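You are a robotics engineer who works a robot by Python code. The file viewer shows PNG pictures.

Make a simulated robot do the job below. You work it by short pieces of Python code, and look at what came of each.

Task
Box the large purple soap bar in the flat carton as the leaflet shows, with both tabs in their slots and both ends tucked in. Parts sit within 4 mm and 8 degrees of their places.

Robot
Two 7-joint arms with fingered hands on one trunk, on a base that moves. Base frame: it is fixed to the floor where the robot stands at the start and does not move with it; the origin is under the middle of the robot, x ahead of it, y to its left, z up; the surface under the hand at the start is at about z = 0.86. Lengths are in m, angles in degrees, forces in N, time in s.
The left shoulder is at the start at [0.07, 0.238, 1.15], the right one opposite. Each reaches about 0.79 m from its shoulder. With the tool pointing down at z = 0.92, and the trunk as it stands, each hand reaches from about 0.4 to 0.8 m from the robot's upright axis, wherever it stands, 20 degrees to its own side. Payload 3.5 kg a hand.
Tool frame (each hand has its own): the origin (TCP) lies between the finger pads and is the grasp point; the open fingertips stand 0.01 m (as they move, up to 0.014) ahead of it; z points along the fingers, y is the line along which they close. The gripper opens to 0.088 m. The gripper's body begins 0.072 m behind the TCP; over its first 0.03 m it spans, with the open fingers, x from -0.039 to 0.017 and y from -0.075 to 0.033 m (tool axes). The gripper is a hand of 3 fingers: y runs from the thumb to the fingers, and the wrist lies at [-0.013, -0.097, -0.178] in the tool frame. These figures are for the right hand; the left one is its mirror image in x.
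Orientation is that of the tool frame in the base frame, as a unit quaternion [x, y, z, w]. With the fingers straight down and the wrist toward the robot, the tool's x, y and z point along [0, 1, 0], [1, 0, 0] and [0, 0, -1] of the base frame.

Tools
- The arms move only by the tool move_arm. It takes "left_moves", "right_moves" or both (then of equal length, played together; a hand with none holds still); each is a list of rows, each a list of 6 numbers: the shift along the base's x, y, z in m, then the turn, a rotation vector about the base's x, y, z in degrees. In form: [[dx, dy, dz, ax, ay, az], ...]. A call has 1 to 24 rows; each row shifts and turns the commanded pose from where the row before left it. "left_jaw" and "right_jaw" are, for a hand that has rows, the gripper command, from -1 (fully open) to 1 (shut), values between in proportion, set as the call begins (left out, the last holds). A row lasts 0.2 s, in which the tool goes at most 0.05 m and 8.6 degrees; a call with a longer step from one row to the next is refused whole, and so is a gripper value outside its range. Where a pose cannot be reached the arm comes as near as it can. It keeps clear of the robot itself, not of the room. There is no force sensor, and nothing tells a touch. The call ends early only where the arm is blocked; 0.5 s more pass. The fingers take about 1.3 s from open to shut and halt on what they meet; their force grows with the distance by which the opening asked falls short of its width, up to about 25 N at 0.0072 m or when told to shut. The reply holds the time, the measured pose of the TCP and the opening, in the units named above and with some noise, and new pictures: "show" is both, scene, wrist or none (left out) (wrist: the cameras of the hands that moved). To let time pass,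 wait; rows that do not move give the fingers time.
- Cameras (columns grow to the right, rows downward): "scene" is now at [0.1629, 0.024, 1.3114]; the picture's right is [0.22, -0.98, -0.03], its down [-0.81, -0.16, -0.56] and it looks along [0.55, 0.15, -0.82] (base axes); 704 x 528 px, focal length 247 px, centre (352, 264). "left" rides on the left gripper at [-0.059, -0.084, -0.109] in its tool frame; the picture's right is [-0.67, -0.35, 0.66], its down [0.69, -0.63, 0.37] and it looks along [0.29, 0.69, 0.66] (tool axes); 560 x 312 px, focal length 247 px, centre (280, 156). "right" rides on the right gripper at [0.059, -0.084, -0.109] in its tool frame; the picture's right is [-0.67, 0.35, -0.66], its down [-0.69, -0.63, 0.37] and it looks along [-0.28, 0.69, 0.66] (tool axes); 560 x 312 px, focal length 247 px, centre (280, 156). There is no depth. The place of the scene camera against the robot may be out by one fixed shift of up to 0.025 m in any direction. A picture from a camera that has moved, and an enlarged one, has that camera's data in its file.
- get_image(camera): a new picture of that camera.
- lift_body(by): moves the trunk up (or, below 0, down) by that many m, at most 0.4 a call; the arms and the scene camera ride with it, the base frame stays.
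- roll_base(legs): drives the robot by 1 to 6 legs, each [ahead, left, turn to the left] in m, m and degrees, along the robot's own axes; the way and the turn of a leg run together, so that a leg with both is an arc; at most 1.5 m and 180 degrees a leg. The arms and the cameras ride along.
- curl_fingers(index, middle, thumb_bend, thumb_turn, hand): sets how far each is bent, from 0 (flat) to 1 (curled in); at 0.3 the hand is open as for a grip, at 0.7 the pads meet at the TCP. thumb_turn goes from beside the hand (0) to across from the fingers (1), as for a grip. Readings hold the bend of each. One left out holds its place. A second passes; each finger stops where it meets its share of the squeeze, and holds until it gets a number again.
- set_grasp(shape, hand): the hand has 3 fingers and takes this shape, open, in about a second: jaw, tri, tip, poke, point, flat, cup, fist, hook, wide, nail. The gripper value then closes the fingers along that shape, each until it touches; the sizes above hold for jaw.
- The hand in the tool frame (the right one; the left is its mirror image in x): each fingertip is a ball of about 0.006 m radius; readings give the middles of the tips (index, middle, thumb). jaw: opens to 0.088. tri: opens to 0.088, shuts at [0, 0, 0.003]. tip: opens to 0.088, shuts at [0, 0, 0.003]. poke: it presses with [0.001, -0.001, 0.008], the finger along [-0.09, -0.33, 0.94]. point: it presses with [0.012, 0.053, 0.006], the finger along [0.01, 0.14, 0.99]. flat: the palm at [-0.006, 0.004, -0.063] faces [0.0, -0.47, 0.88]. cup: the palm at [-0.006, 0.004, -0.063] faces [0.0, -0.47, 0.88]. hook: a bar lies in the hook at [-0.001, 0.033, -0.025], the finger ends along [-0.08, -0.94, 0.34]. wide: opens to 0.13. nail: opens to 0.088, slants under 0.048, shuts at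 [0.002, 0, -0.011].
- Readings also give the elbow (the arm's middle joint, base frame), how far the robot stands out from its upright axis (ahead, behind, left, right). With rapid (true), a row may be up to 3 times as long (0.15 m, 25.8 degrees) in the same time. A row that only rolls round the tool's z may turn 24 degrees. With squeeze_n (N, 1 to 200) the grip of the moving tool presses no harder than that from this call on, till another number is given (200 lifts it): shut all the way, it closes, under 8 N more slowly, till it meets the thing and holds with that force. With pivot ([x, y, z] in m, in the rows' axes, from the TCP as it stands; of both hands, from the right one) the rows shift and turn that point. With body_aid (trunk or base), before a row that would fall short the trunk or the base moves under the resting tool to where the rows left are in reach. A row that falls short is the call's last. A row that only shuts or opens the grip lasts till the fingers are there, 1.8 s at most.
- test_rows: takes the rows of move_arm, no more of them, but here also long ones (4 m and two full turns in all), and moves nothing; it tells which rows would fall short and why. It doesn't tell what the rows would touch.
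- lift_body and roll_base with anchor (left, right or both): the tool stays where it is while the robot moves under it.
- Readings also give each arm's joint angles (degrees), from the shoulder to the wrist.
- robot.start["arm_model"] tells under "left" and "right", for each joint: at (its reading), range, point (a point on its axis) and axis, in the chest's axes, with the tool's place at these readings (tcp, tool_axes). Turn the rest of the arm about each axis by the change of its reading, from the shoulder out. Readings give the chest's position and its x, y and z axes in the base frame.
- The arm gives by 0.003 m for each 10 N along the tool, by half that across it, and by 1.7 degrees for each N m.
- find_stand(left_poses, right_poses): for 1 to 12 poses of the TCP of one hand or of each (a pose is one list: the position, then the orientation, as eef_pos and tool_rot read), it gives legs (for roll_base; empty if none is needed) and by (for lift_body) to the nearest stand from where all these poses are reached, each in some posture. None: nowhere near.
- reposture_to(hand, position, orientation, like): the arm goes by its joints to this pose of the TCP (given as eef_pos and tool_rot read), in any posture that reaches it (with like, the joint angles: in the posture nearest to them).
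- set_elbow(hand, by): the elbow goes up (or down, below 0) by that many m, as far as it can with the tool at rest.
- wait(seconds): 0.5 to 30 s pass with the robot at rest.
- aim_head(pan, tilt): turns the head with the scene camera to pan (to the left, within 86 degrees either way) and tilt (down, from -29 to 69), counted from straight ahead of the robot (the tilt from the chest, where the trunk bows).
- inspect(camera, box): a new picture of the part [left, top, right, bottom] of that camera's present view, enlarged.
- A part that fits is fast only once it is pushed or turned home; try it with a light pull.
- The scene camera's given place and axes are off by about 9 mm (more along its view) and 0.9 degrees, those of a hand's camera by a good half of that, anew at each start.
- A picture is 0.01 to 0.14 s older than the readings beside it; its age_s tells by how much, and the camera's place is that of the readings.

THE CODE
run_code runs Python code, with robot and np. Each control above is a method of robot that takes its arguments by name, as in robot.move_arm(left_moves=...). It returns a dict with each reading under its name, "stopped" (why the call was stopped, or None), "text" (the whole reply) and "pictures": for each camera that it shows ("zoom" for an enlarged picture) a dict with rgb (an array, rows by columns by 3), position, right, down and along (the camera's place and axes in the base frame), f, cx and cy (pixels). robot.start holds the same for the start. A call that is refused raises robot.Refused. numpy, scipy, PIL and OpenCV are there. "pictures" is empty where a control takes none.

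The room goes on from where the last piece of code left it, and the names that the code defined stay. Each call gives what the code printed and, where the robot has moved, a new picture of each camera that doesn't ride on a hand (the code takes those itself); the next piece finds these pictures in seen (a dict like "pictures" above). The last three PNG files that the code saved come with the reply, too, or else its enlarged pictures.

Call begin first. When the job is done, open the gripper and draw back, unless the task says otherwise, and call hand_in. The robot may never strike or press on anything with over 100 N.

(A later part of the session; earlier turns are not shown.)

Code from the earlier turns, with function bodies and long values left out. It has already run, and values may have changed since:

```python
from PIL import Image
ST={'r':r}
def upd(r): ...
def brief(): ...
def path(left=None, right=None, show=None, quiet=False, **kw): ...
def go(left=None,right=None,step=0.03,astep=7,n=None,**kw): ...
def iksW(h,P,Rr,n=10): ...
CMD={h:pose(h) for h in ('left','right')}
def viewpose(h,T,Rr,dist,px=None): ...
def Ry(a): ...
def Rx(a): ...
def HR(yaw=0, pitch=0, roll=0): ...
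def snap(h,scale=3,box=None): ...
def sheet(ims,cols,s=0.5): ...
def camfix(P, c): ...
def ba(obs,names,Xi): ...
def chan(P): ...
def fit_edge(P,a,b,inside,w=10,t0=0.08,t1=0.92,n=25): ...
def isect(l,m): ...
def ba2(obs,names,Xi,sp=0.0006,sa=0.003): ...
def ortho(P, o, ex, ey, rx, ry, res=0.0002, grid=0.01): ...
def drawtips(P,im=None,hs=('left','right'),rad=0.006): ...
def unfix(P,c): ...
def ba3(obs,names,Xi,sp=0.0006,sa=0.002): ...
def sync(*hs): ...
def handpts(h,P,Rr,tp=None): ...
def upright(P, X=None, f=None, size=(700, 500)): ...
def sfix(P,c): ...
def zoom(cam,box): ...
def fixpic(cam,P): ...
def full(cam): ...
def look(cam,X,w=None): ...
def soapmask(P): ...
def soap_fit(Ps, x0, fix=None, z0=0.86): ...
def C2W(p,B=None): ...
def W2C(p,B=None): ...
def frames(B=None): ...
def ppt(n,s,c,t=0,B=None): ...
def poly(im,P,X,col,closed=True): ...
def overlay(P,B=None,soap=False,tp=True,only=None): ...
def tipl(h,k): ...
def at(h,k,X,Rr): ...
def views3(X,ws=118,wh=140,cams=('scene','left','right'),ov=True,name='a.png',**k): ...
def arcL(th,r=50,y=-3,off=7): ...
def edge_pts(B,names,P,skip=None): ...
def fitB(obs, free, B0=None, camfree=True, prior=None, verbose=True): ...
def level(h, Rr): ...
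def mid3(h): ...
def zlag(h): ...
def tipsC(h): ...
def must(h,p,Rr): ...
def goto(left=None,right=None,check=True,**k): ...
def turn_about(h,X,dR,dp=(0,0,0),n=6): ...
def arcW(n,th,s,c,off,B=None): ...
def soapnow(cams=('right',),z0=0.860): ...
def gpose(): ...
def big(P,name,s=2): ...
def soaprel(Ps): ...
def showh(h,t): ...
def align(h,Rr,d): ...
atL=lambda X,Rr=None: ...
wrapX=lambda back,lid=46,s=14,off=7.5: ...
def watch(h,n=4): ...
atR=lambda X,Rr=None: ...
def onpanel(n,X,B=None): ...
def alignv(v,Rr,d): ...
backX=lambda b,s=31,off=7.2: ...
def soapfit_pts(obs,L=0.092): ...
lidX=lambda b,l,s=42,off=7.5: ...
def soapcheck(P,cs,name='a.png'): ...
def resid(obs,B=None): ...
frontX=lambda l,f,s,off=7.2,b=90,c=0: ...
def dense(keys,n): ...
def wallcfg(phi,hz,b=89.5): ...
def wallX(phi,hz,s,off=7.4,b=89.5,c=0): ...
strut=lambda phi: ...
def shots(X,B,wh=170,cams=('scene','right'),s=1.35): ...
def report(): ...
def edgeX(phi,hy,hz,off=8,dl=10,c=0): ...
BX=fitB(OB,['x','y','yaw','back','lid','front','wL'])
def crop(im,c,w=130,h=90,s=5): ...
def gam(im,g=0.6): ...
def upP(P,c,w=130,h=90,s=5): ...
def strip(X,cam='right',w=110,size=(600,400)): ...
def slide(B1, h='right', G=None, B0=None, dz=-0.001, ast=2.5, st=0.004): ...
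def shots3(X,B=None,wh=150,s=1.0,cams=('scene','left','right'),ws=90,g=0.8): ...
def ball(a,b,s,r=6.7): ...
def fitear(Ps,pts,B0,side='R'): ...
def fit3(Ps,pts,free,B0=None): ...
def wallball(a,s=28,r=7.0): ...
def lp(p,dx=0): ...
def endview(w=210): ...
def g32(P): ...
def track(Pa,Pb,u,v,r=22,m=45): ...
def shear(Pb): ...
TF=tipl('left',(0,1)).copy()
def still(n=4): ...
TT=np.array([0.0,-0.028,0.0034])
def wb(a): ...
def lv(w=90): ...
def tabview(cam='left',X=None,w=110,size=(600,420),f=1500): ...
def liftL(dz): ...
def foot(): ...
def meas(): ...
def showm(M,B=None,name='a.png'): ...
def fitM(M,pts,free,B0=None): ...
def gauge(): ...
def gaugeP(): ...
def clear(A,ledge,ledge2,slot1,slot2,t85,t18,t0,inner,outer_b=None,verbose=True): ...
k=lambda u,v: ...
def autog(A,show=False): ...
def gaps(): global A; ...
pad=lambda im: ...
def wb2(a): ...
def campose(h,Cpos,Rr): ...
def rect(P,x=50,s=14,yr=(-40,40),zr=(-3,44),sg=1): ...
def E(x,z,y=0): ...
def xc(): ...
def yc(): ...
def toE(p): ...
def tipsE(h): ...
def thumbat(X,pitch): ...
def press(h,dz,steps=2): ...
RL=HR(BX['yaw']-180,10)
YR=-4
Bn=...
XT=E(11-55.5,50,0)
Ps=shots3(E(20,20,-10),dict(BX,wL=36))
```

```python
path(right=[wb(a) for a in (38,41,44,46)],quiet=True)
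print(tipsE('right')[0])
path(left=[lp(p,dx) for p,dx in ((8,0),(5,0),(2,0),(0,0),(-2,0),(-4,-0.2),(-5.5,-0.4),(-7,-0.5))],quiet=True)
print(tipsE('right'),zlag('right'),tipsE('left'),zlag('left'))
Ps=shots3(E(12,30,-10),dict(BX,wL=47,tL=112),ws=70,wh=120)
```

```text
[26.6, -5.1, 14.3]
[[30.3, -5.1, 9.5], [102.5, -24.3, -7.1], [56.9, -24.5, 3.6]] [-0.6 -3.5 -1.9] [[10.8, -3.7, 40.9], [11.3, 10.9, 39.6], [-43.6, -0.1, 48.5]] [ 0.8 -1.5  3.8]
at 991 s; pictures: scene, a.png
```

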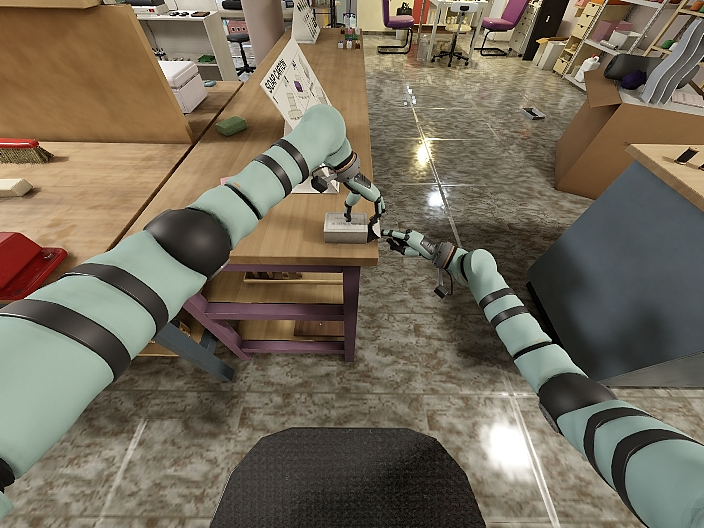

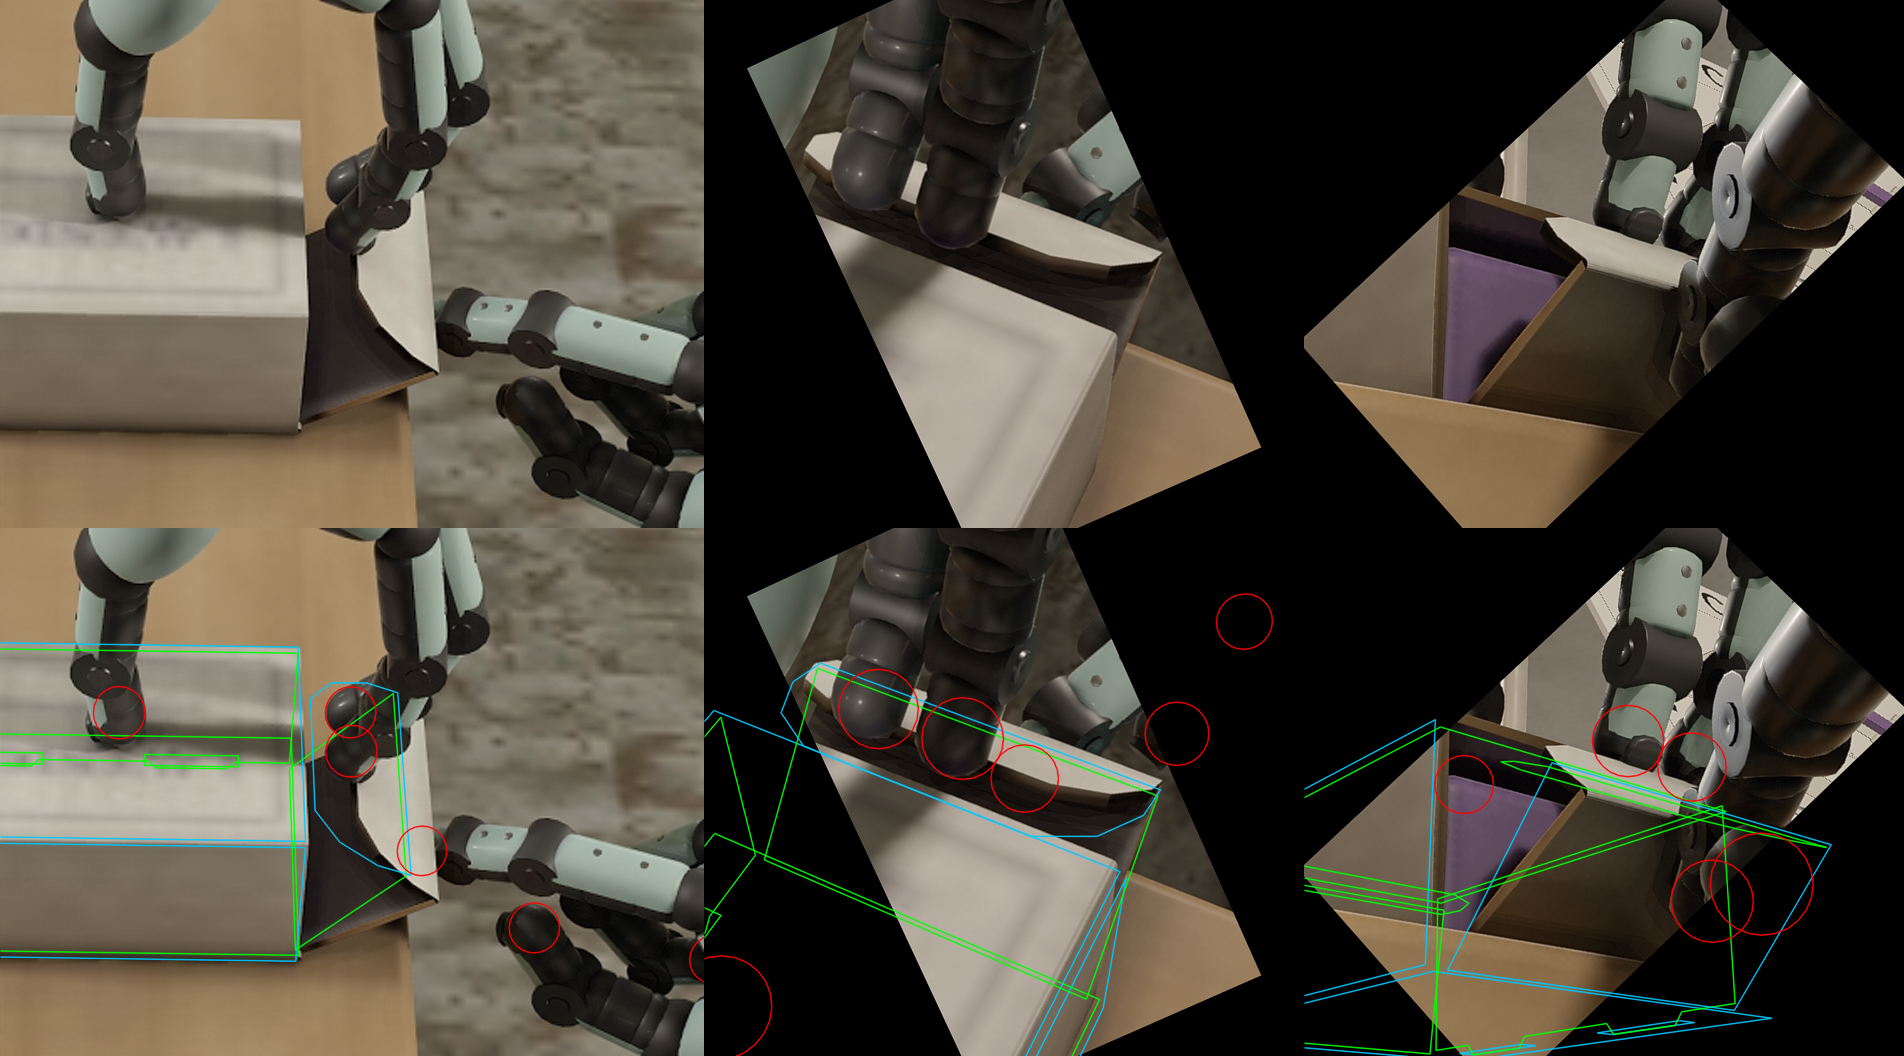

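```python
path(left=[lp(p,dx) for p,dx in ((-5,-0.4),(-3,-0.2),(-1,0),(1,0),(3,0),(5,0))],quiet=True)
print(tipsE('right'),zlag('right'),tipsE('left'),zlag('left'))
Ps=shots3(E(12,30,-10),dict(BX,wL=42,tL=90),ws=70,wh=120)
```

```text
[[26.4, -5.2, 16.1], [100.6, -24.4, -6.0], [55.1, -24.6, 4.6]] [-0.7 -1.7 -0.9] [[10.0, -5.7, 51.6], [9.9, 7.2, 52.2], [-46.3, -1.8, 47.7]] [-1.5  1.7  3.5]
at 993 s; pictures: scene, a.png
```

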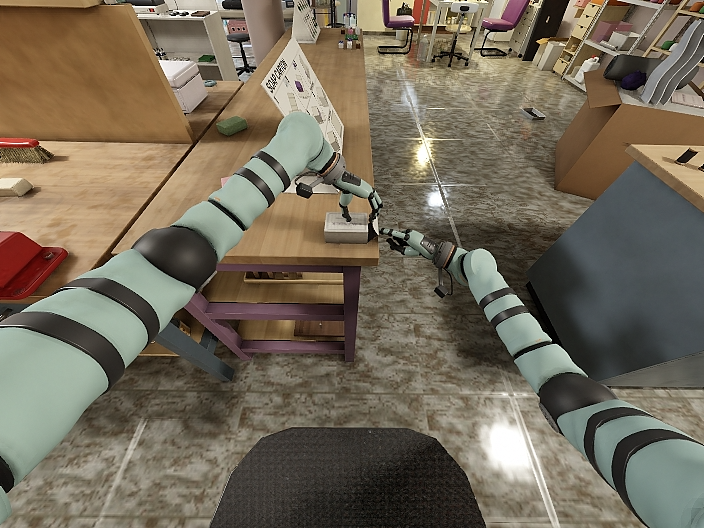

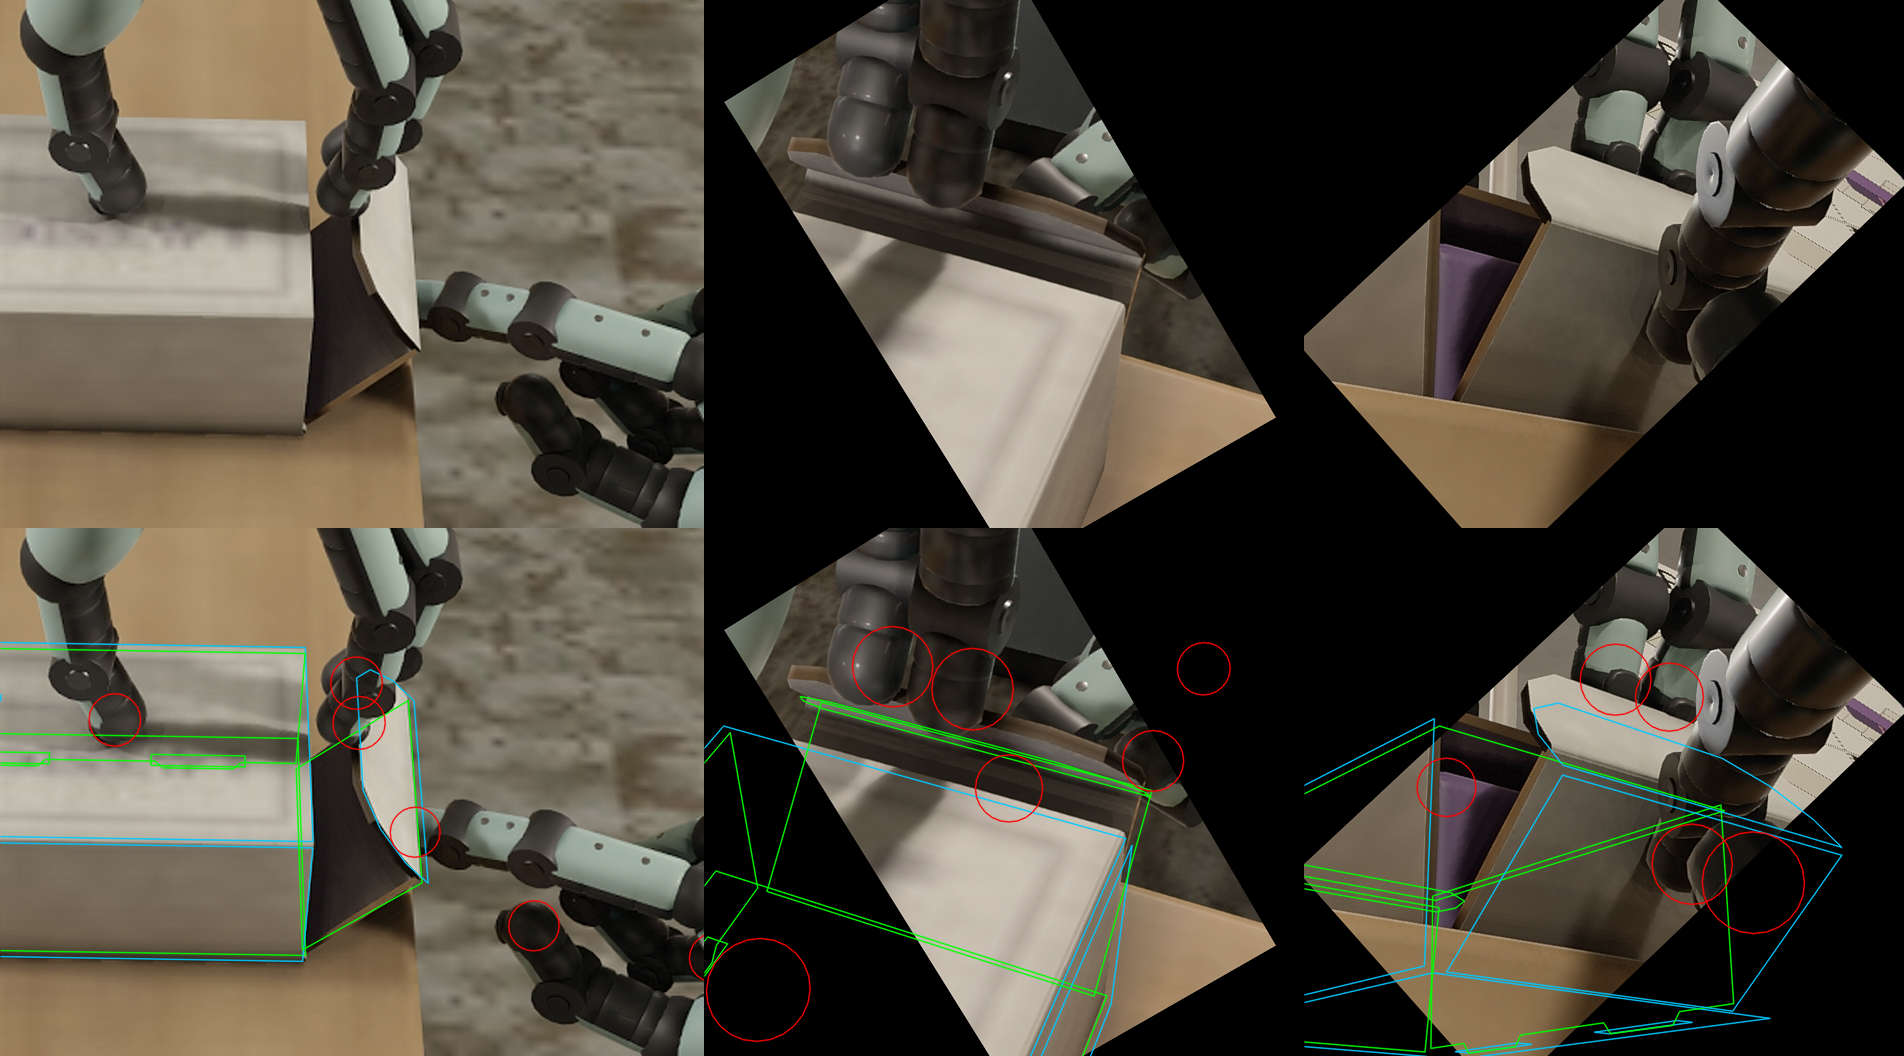

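```python
path(left=[lp(p,0) for p in (7,9,10)],quiet=True)
path(right=[wb(a) for a in (48,50,52)],quiet=True)
print(tipsE('right'),zlag('right'),tipsE('left'),zlag('left'))
Ps=shots3(E(12,30,-10),dict(BX,wL=52,tL=88),ws=70,wh=120)
```

```text
[[23.8, -5.0, 16.5], [97.4, -24.6, -2.7], [51.8, -24.9, 7.9]] [-1.  -0.1 -0.1] [[9.2, -5.6, 56.5], [10.2, 7.8, 56.9], [-46.5, -1.5, 48.7]] [-0.9  0.8  3.4]
at 995 s; pictures: scene, a.png
```

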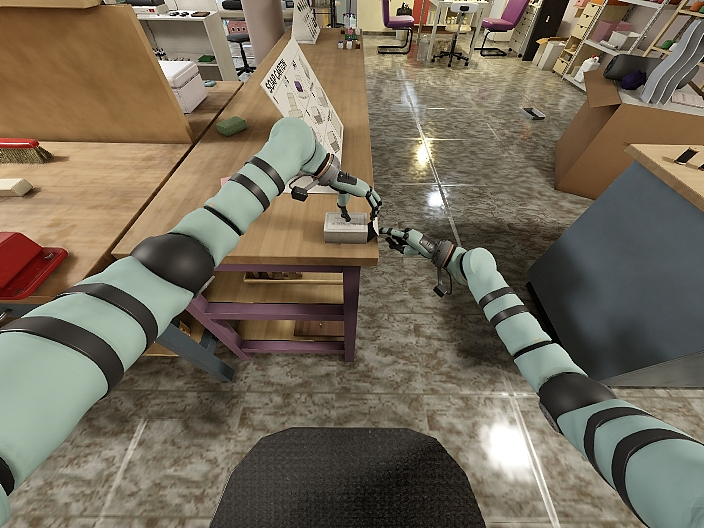

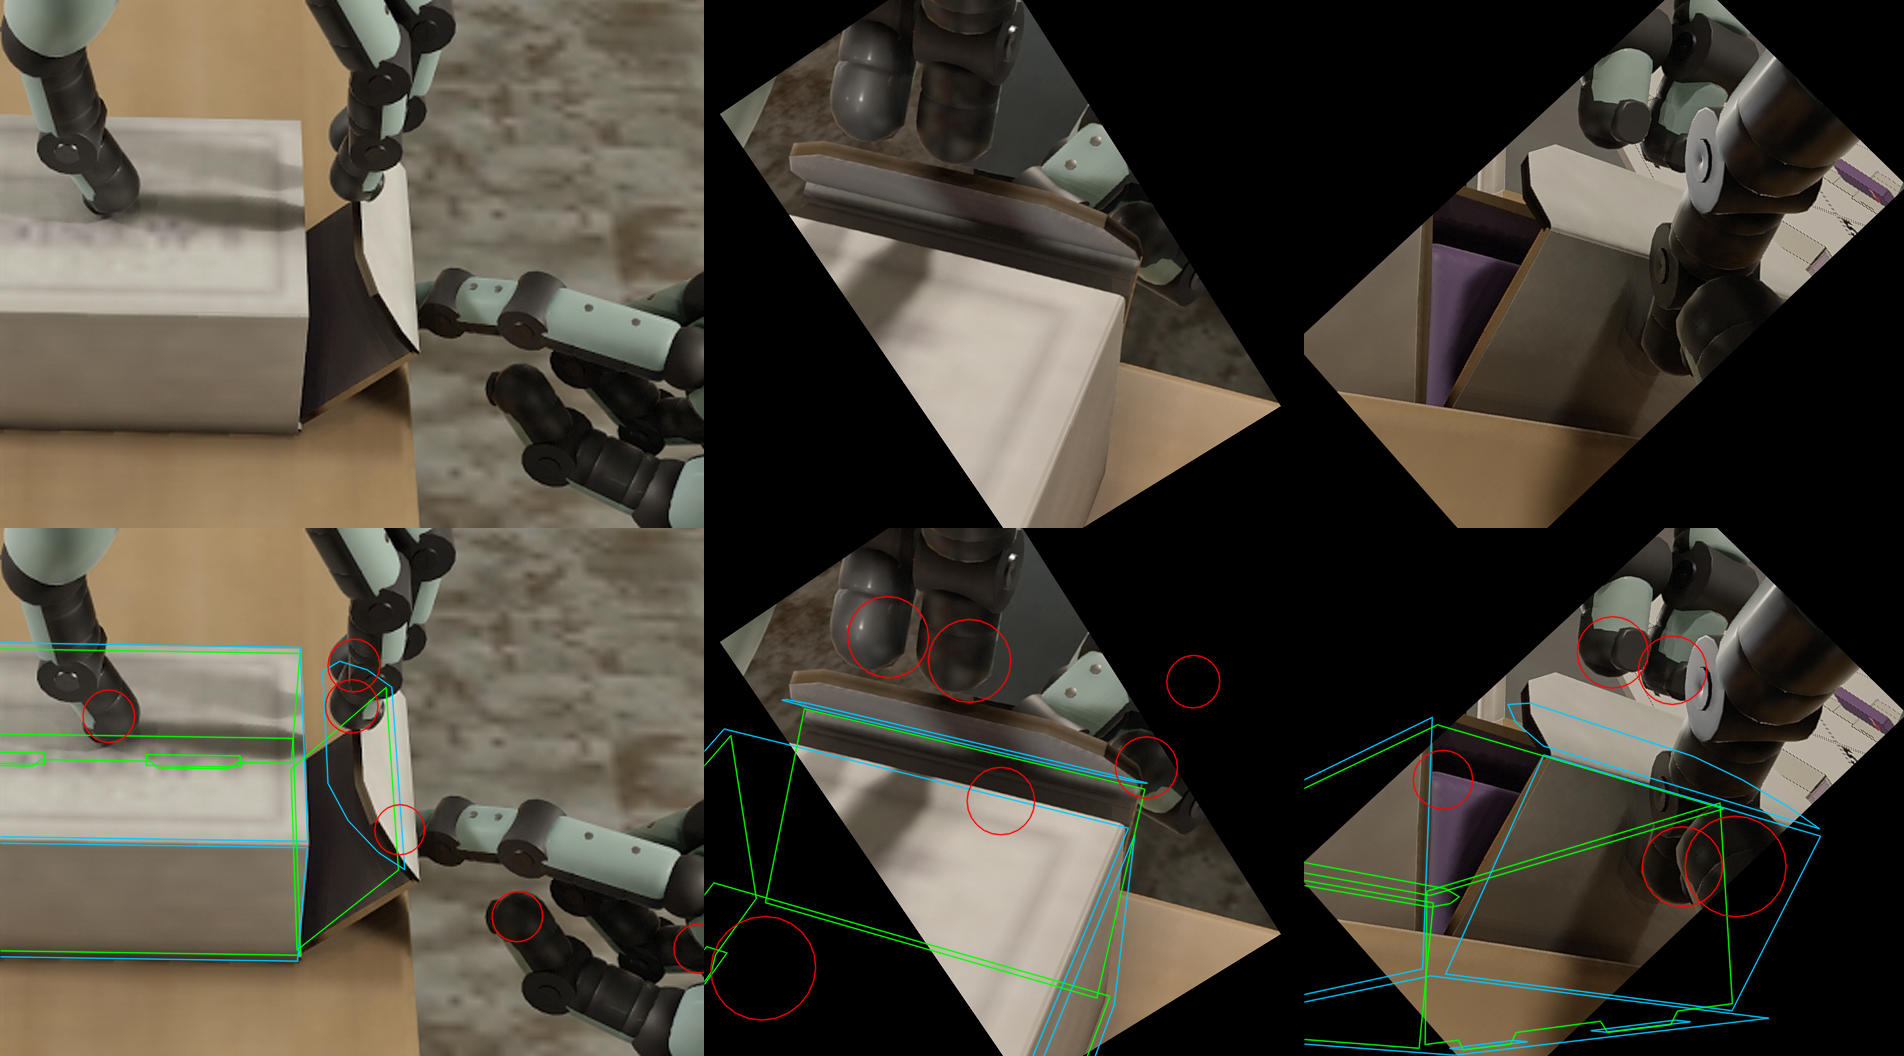

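```python
Bq=fit3(Ps,{'scene':[('lid',66.7,-50,-1,301,122),('lid',-1,-50,-1,309,317),('back',0,-50,-1,299,432),('tL',0,31,-1,419,351),('tL',18,27,-1,380,294)],
 'left':[('lid',-1,-50,-1,1124,298),('tL',24,-19,-1,822,142),('tL',0,31,-1,1141,250)],
 'right':[('lid',-1,-50,-1,1423,196),('tL',24,19,-1,1556,144),('tL',0,31,-1,1549,226)]},['x','y','yaw','wL','tL'],dict(BX,wL=45,tL=85))
BX.update(x=Bq['x'],y=Bq['y'])
path(right=[wb(a) for a in (54,56,58)],quiet=True)
print(tipsE('right'),zlag('right'),tipsE('left'),zlag('left'))
Ps=shots3(E(12,30,-10),dict(BX,wL=51,tL=Bq['tL']),ws=70,wh=120)
```

```text
{'x': 0.0203, 'y': -0.152, 'yaw': 90.5, 'back': 89.3, 'lid': 90.7, 'front': 87.5, 'wR': 95.2, 'tR': 88.0, 'wL': 46.0, 'tL': 78.1} cam [ 0.   0.3  0.1 -2.1 -0.1 -0.   0.9 -0.1 -0.2] rms 3.4 max 16.7
[[23.3, -4.1, 17.0], [96.2, -24.1, -1.6], [50.7, -24.3, 9.0]] [-0.5 -0.7 -1.3] [[10.0, -3.8, 55.9], [10.9, 9.6, 56.3], [-44.8, 1.2, 46.5]] [ 0.1 -0.   2.8]
at 996 s; pictures: scene, a.png
```

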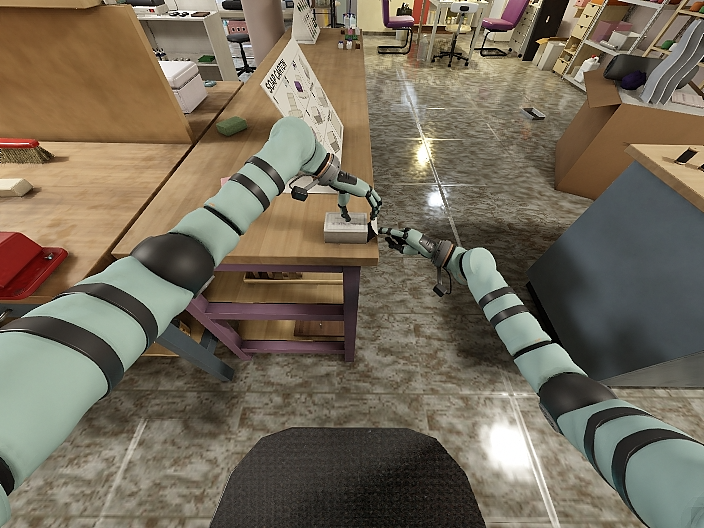

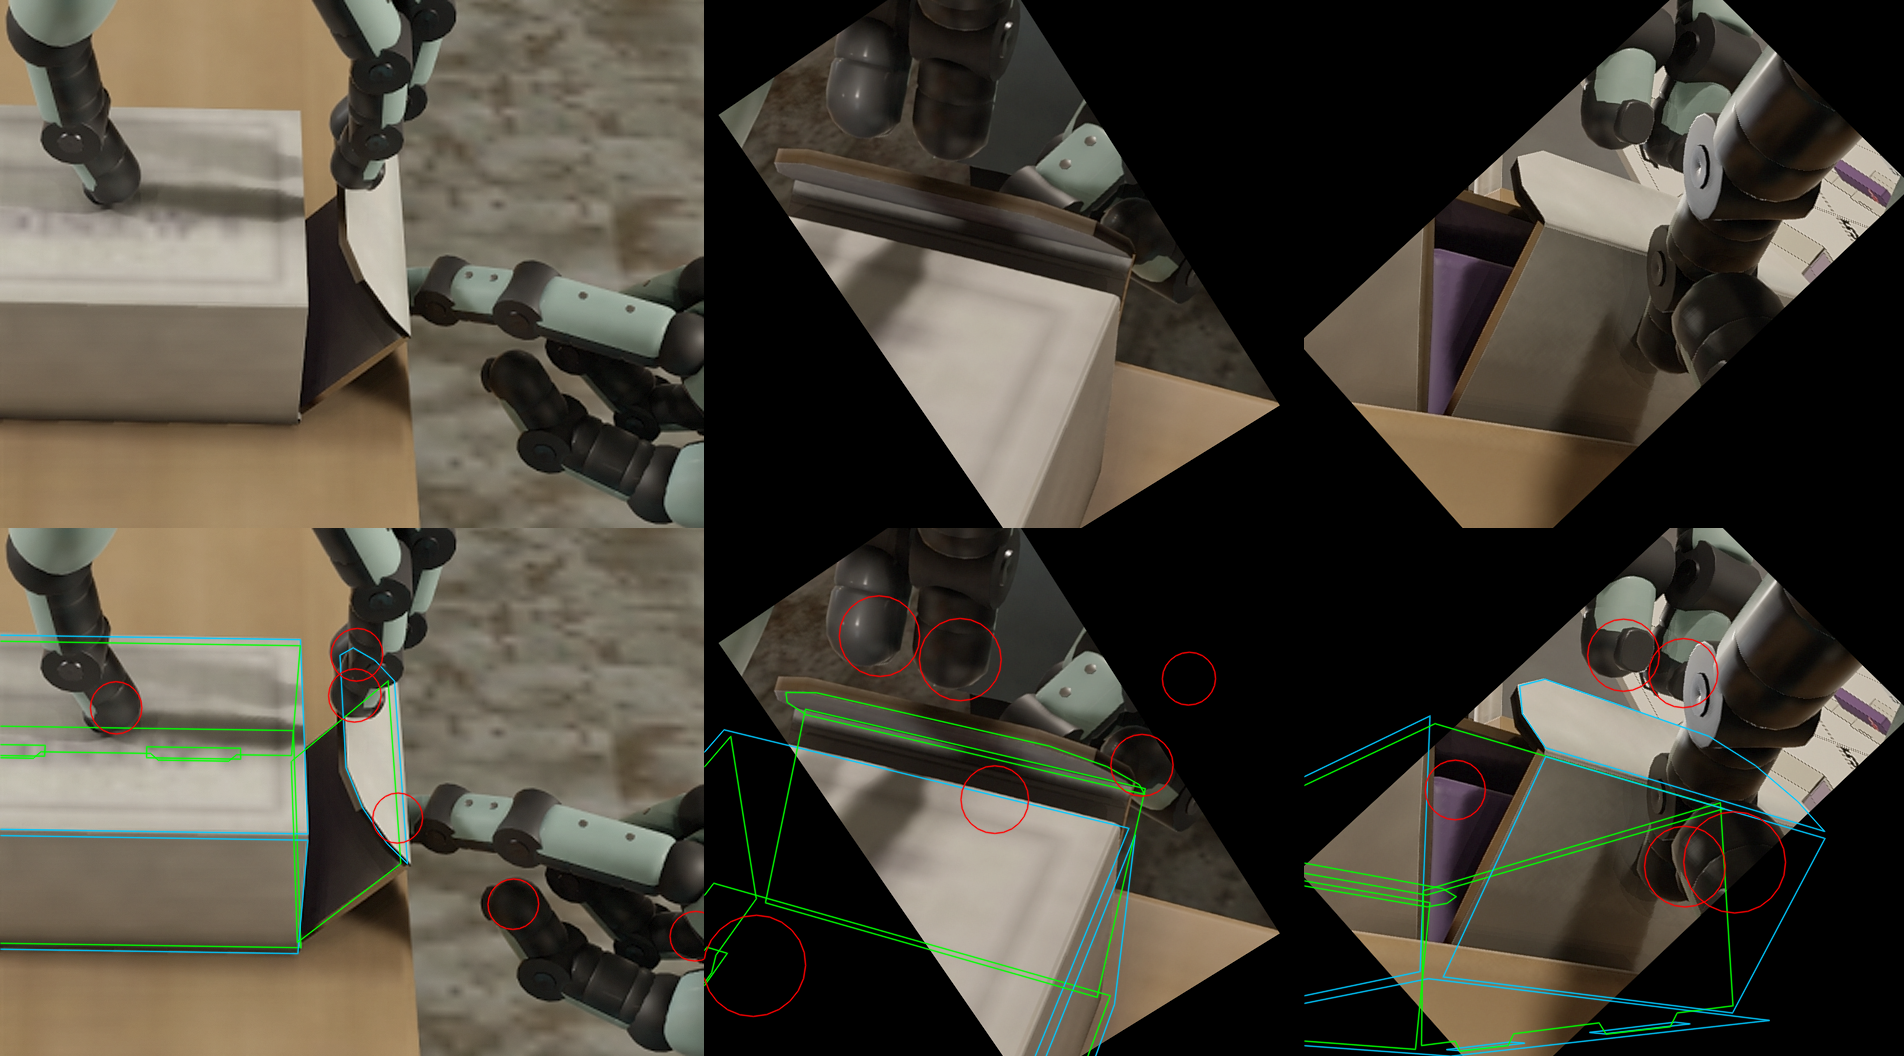

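```python
path(right=[wb(a) for a in (60,62,64)],quiet=True)
print(tipsE('right')[0])
path(left=[lp(p,0.5) for p in (8,6,4,2,0,-1.5,-3)],quiet=True)
print(tipsE('right'),zlag('right'),tipsE('left'),zlag('left'))
Ps=shots3(E(12,30,-10),dict(BX,wL=56,tL=94),ws=70,wh=120)
```

```text
[21.4, -4.7, 19.9]
[[22.2, -4.1, 19.6], [95.3, -23.7, 0.2], [49.8, -23.9, 10.8]] [-0.  -1.9 -1.6] [[11.9, -4.3, 43.9], [11.9, 8.8, 43.9], [-44.7, 0.4, 48.1]] [-0.6  0.3  3. ]
at 999 s; pictures: scene, a.png
```

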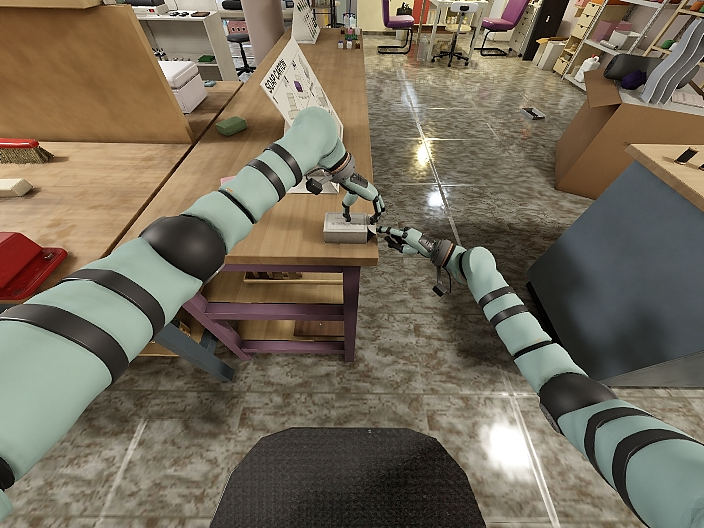

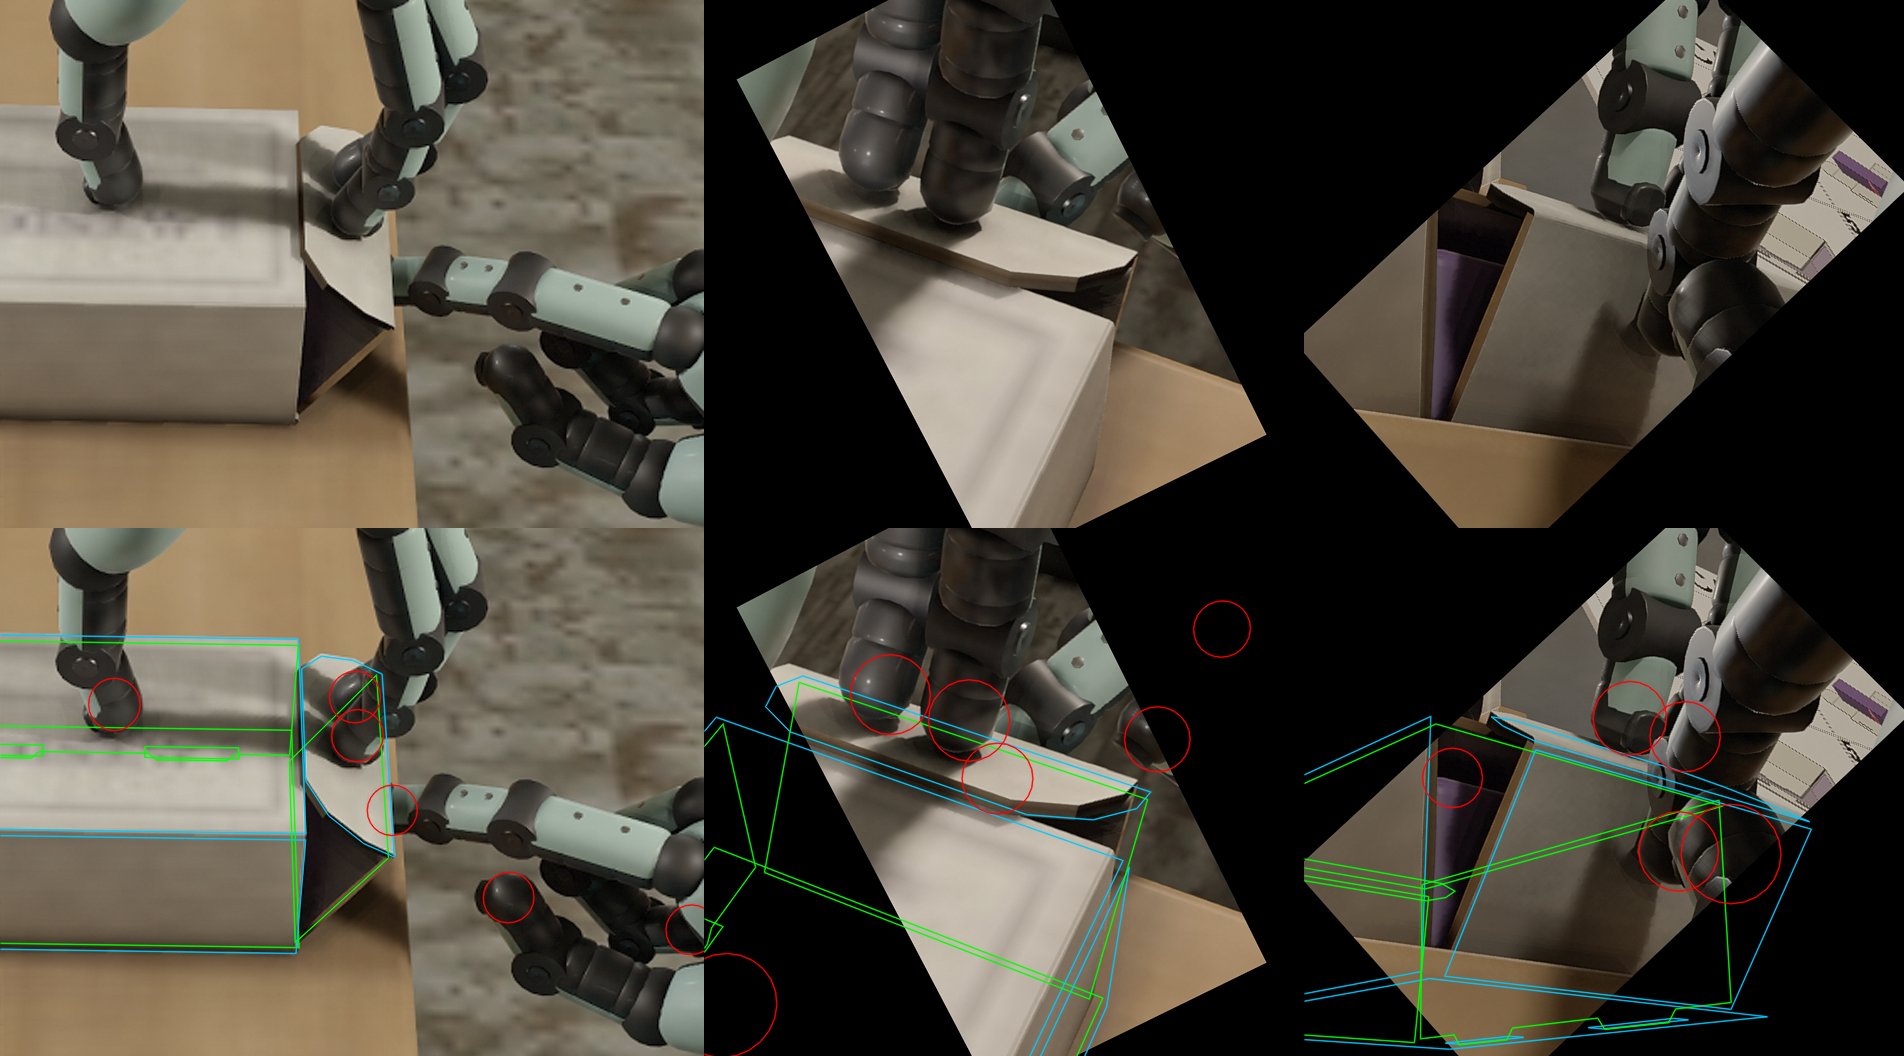

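```python
path(right=[wb(a) for a in (61,58,55,53,52)],quiet=True)
print(tipsE('right')[0],zlag('right'))
path(left=[lp(p,dx) for p,dx in ((-4,0.2),(-5,0),(-6,-0.3),(-7,-0.6),(-7.8,-0.9))],quiet=True)
print(tipsE('right'),zlag('right'),tipsE('left'),zlag('left'))
Ps=shots3(E(12,30,-10),dict(BX,wL=46,tL=110),ws=70,wh=120)
```

```text
[25.1, -5.3, 15.3] [-0.5 -0.4 -1.7]
[[25.1, -5.1, 15.3], [97.8, -23.9, -4.4], [52.2, -24.2, 6.3]] [-0.3 -0.4 -1.7] [[11.0, -3.1, 37.8], [10.7, 11.4, 37.7], [-46.3, 1.9, 47.1]] [ 0.7 -0.6  1.7]
at 1002 s; pictures: scene, a.png
```

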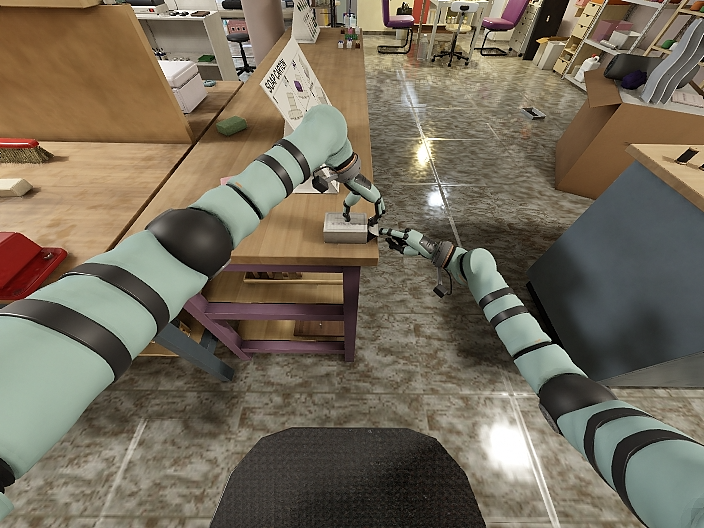

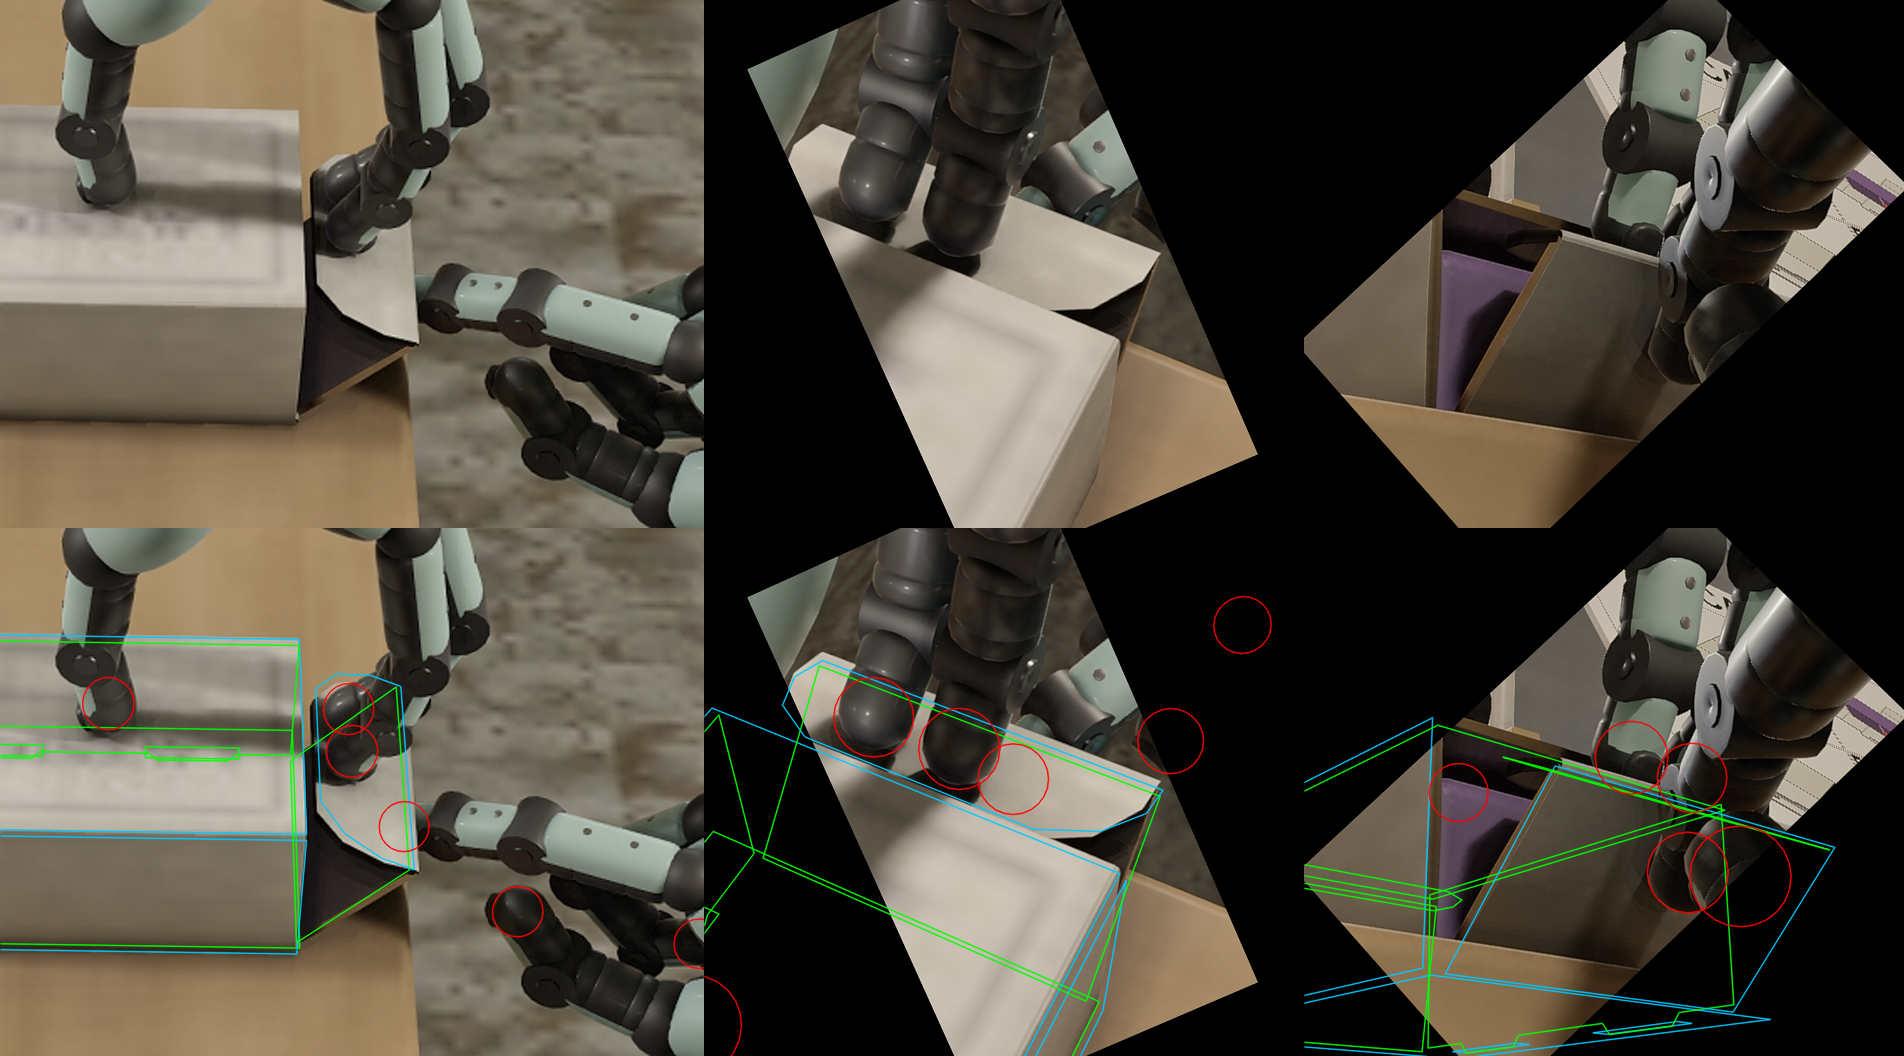

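```python
path(right=[wb(a) for a in (54,56,58,60,62,64,66)],left=[lp(p,-0.9) for p in (-7.5,-7.2,-6.8,-6.4,-6.0,-5.6,-5.2)],quiet=True)
print(tipsE('right'),zlag('right'),tipsE('left'),zlag('left'))
Ps=shots3(E(12,30,-10),dict(BX,wL=58,tL=105),ws=70,wh=120)
```

```text
[[19.8, -5.1, 20.8], [92.5, -25.0, 1.6], [47.0, -25.2, 12.2]] [-1.4  0.2 -0.9] [[10.1, -2.3, 40.9], [9.2, 11.2, 41.0], [-46.3, 1.4, 48.2]] [1.4 0.6 2.3]
at 1004 s; pictures: scene, a.png
```

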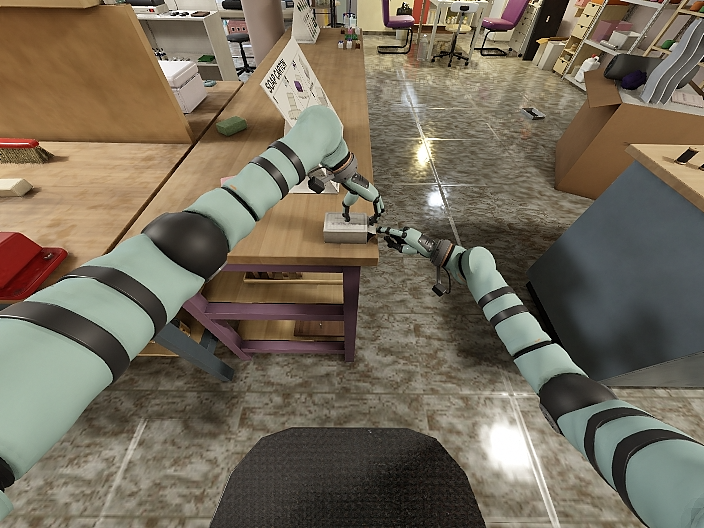

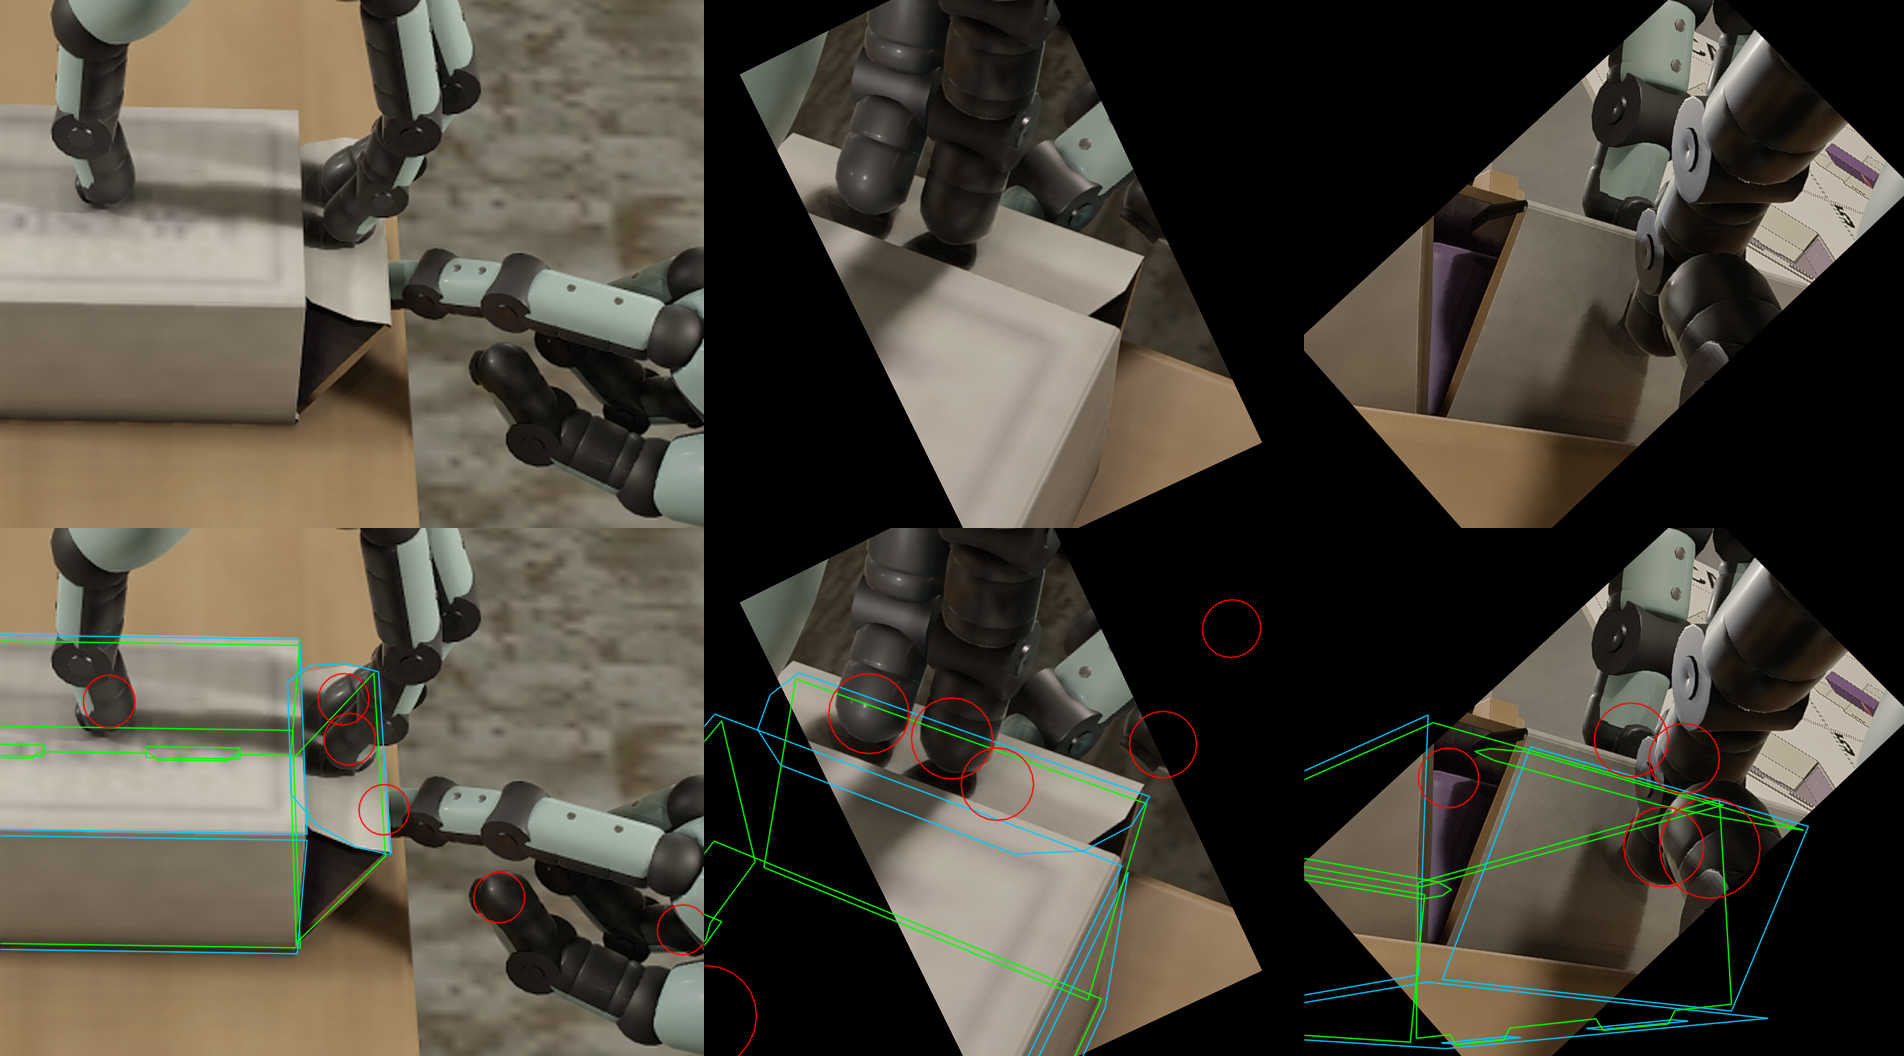

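```python
path(right=[wb(a) for a in (68,69.5)],left=[lp(p,-0.9) for p in (-4.7,-4.2)],quiet=True)
path(left=[lp(p,-0.9) for p in (-3,-1.5,0,2,4,6)],quiet=True)
print(tipsE('right')[0],zlag('right'))
path(right=[wb2(a) for a in (70,72,74,76,78)],quiet=True)
print(tipsE('right'),zlag('right'),tipsE('left'),zlag('left'))
Ps=shots3(E(5,30,-15),dict(BX,wL=74,tL=100),ws=70,wh=120)
```

```text
[20.0, -6.0, 21.5] [-1.3 -1.  -0.9]
[[17.5, -5.1, 23.5], [89.3, -24.5, 5.6], [43.7, -24.7, 16.4]] [-0.8 -1.7 -1.5] [[9.8, -4.1, 52.1], [8.9, 10.1, 52.0], [-47.2, -0.4, 48.0]] [-0.5  0.8  2.5]
at 1008 s; pictures: scene, a.png
```

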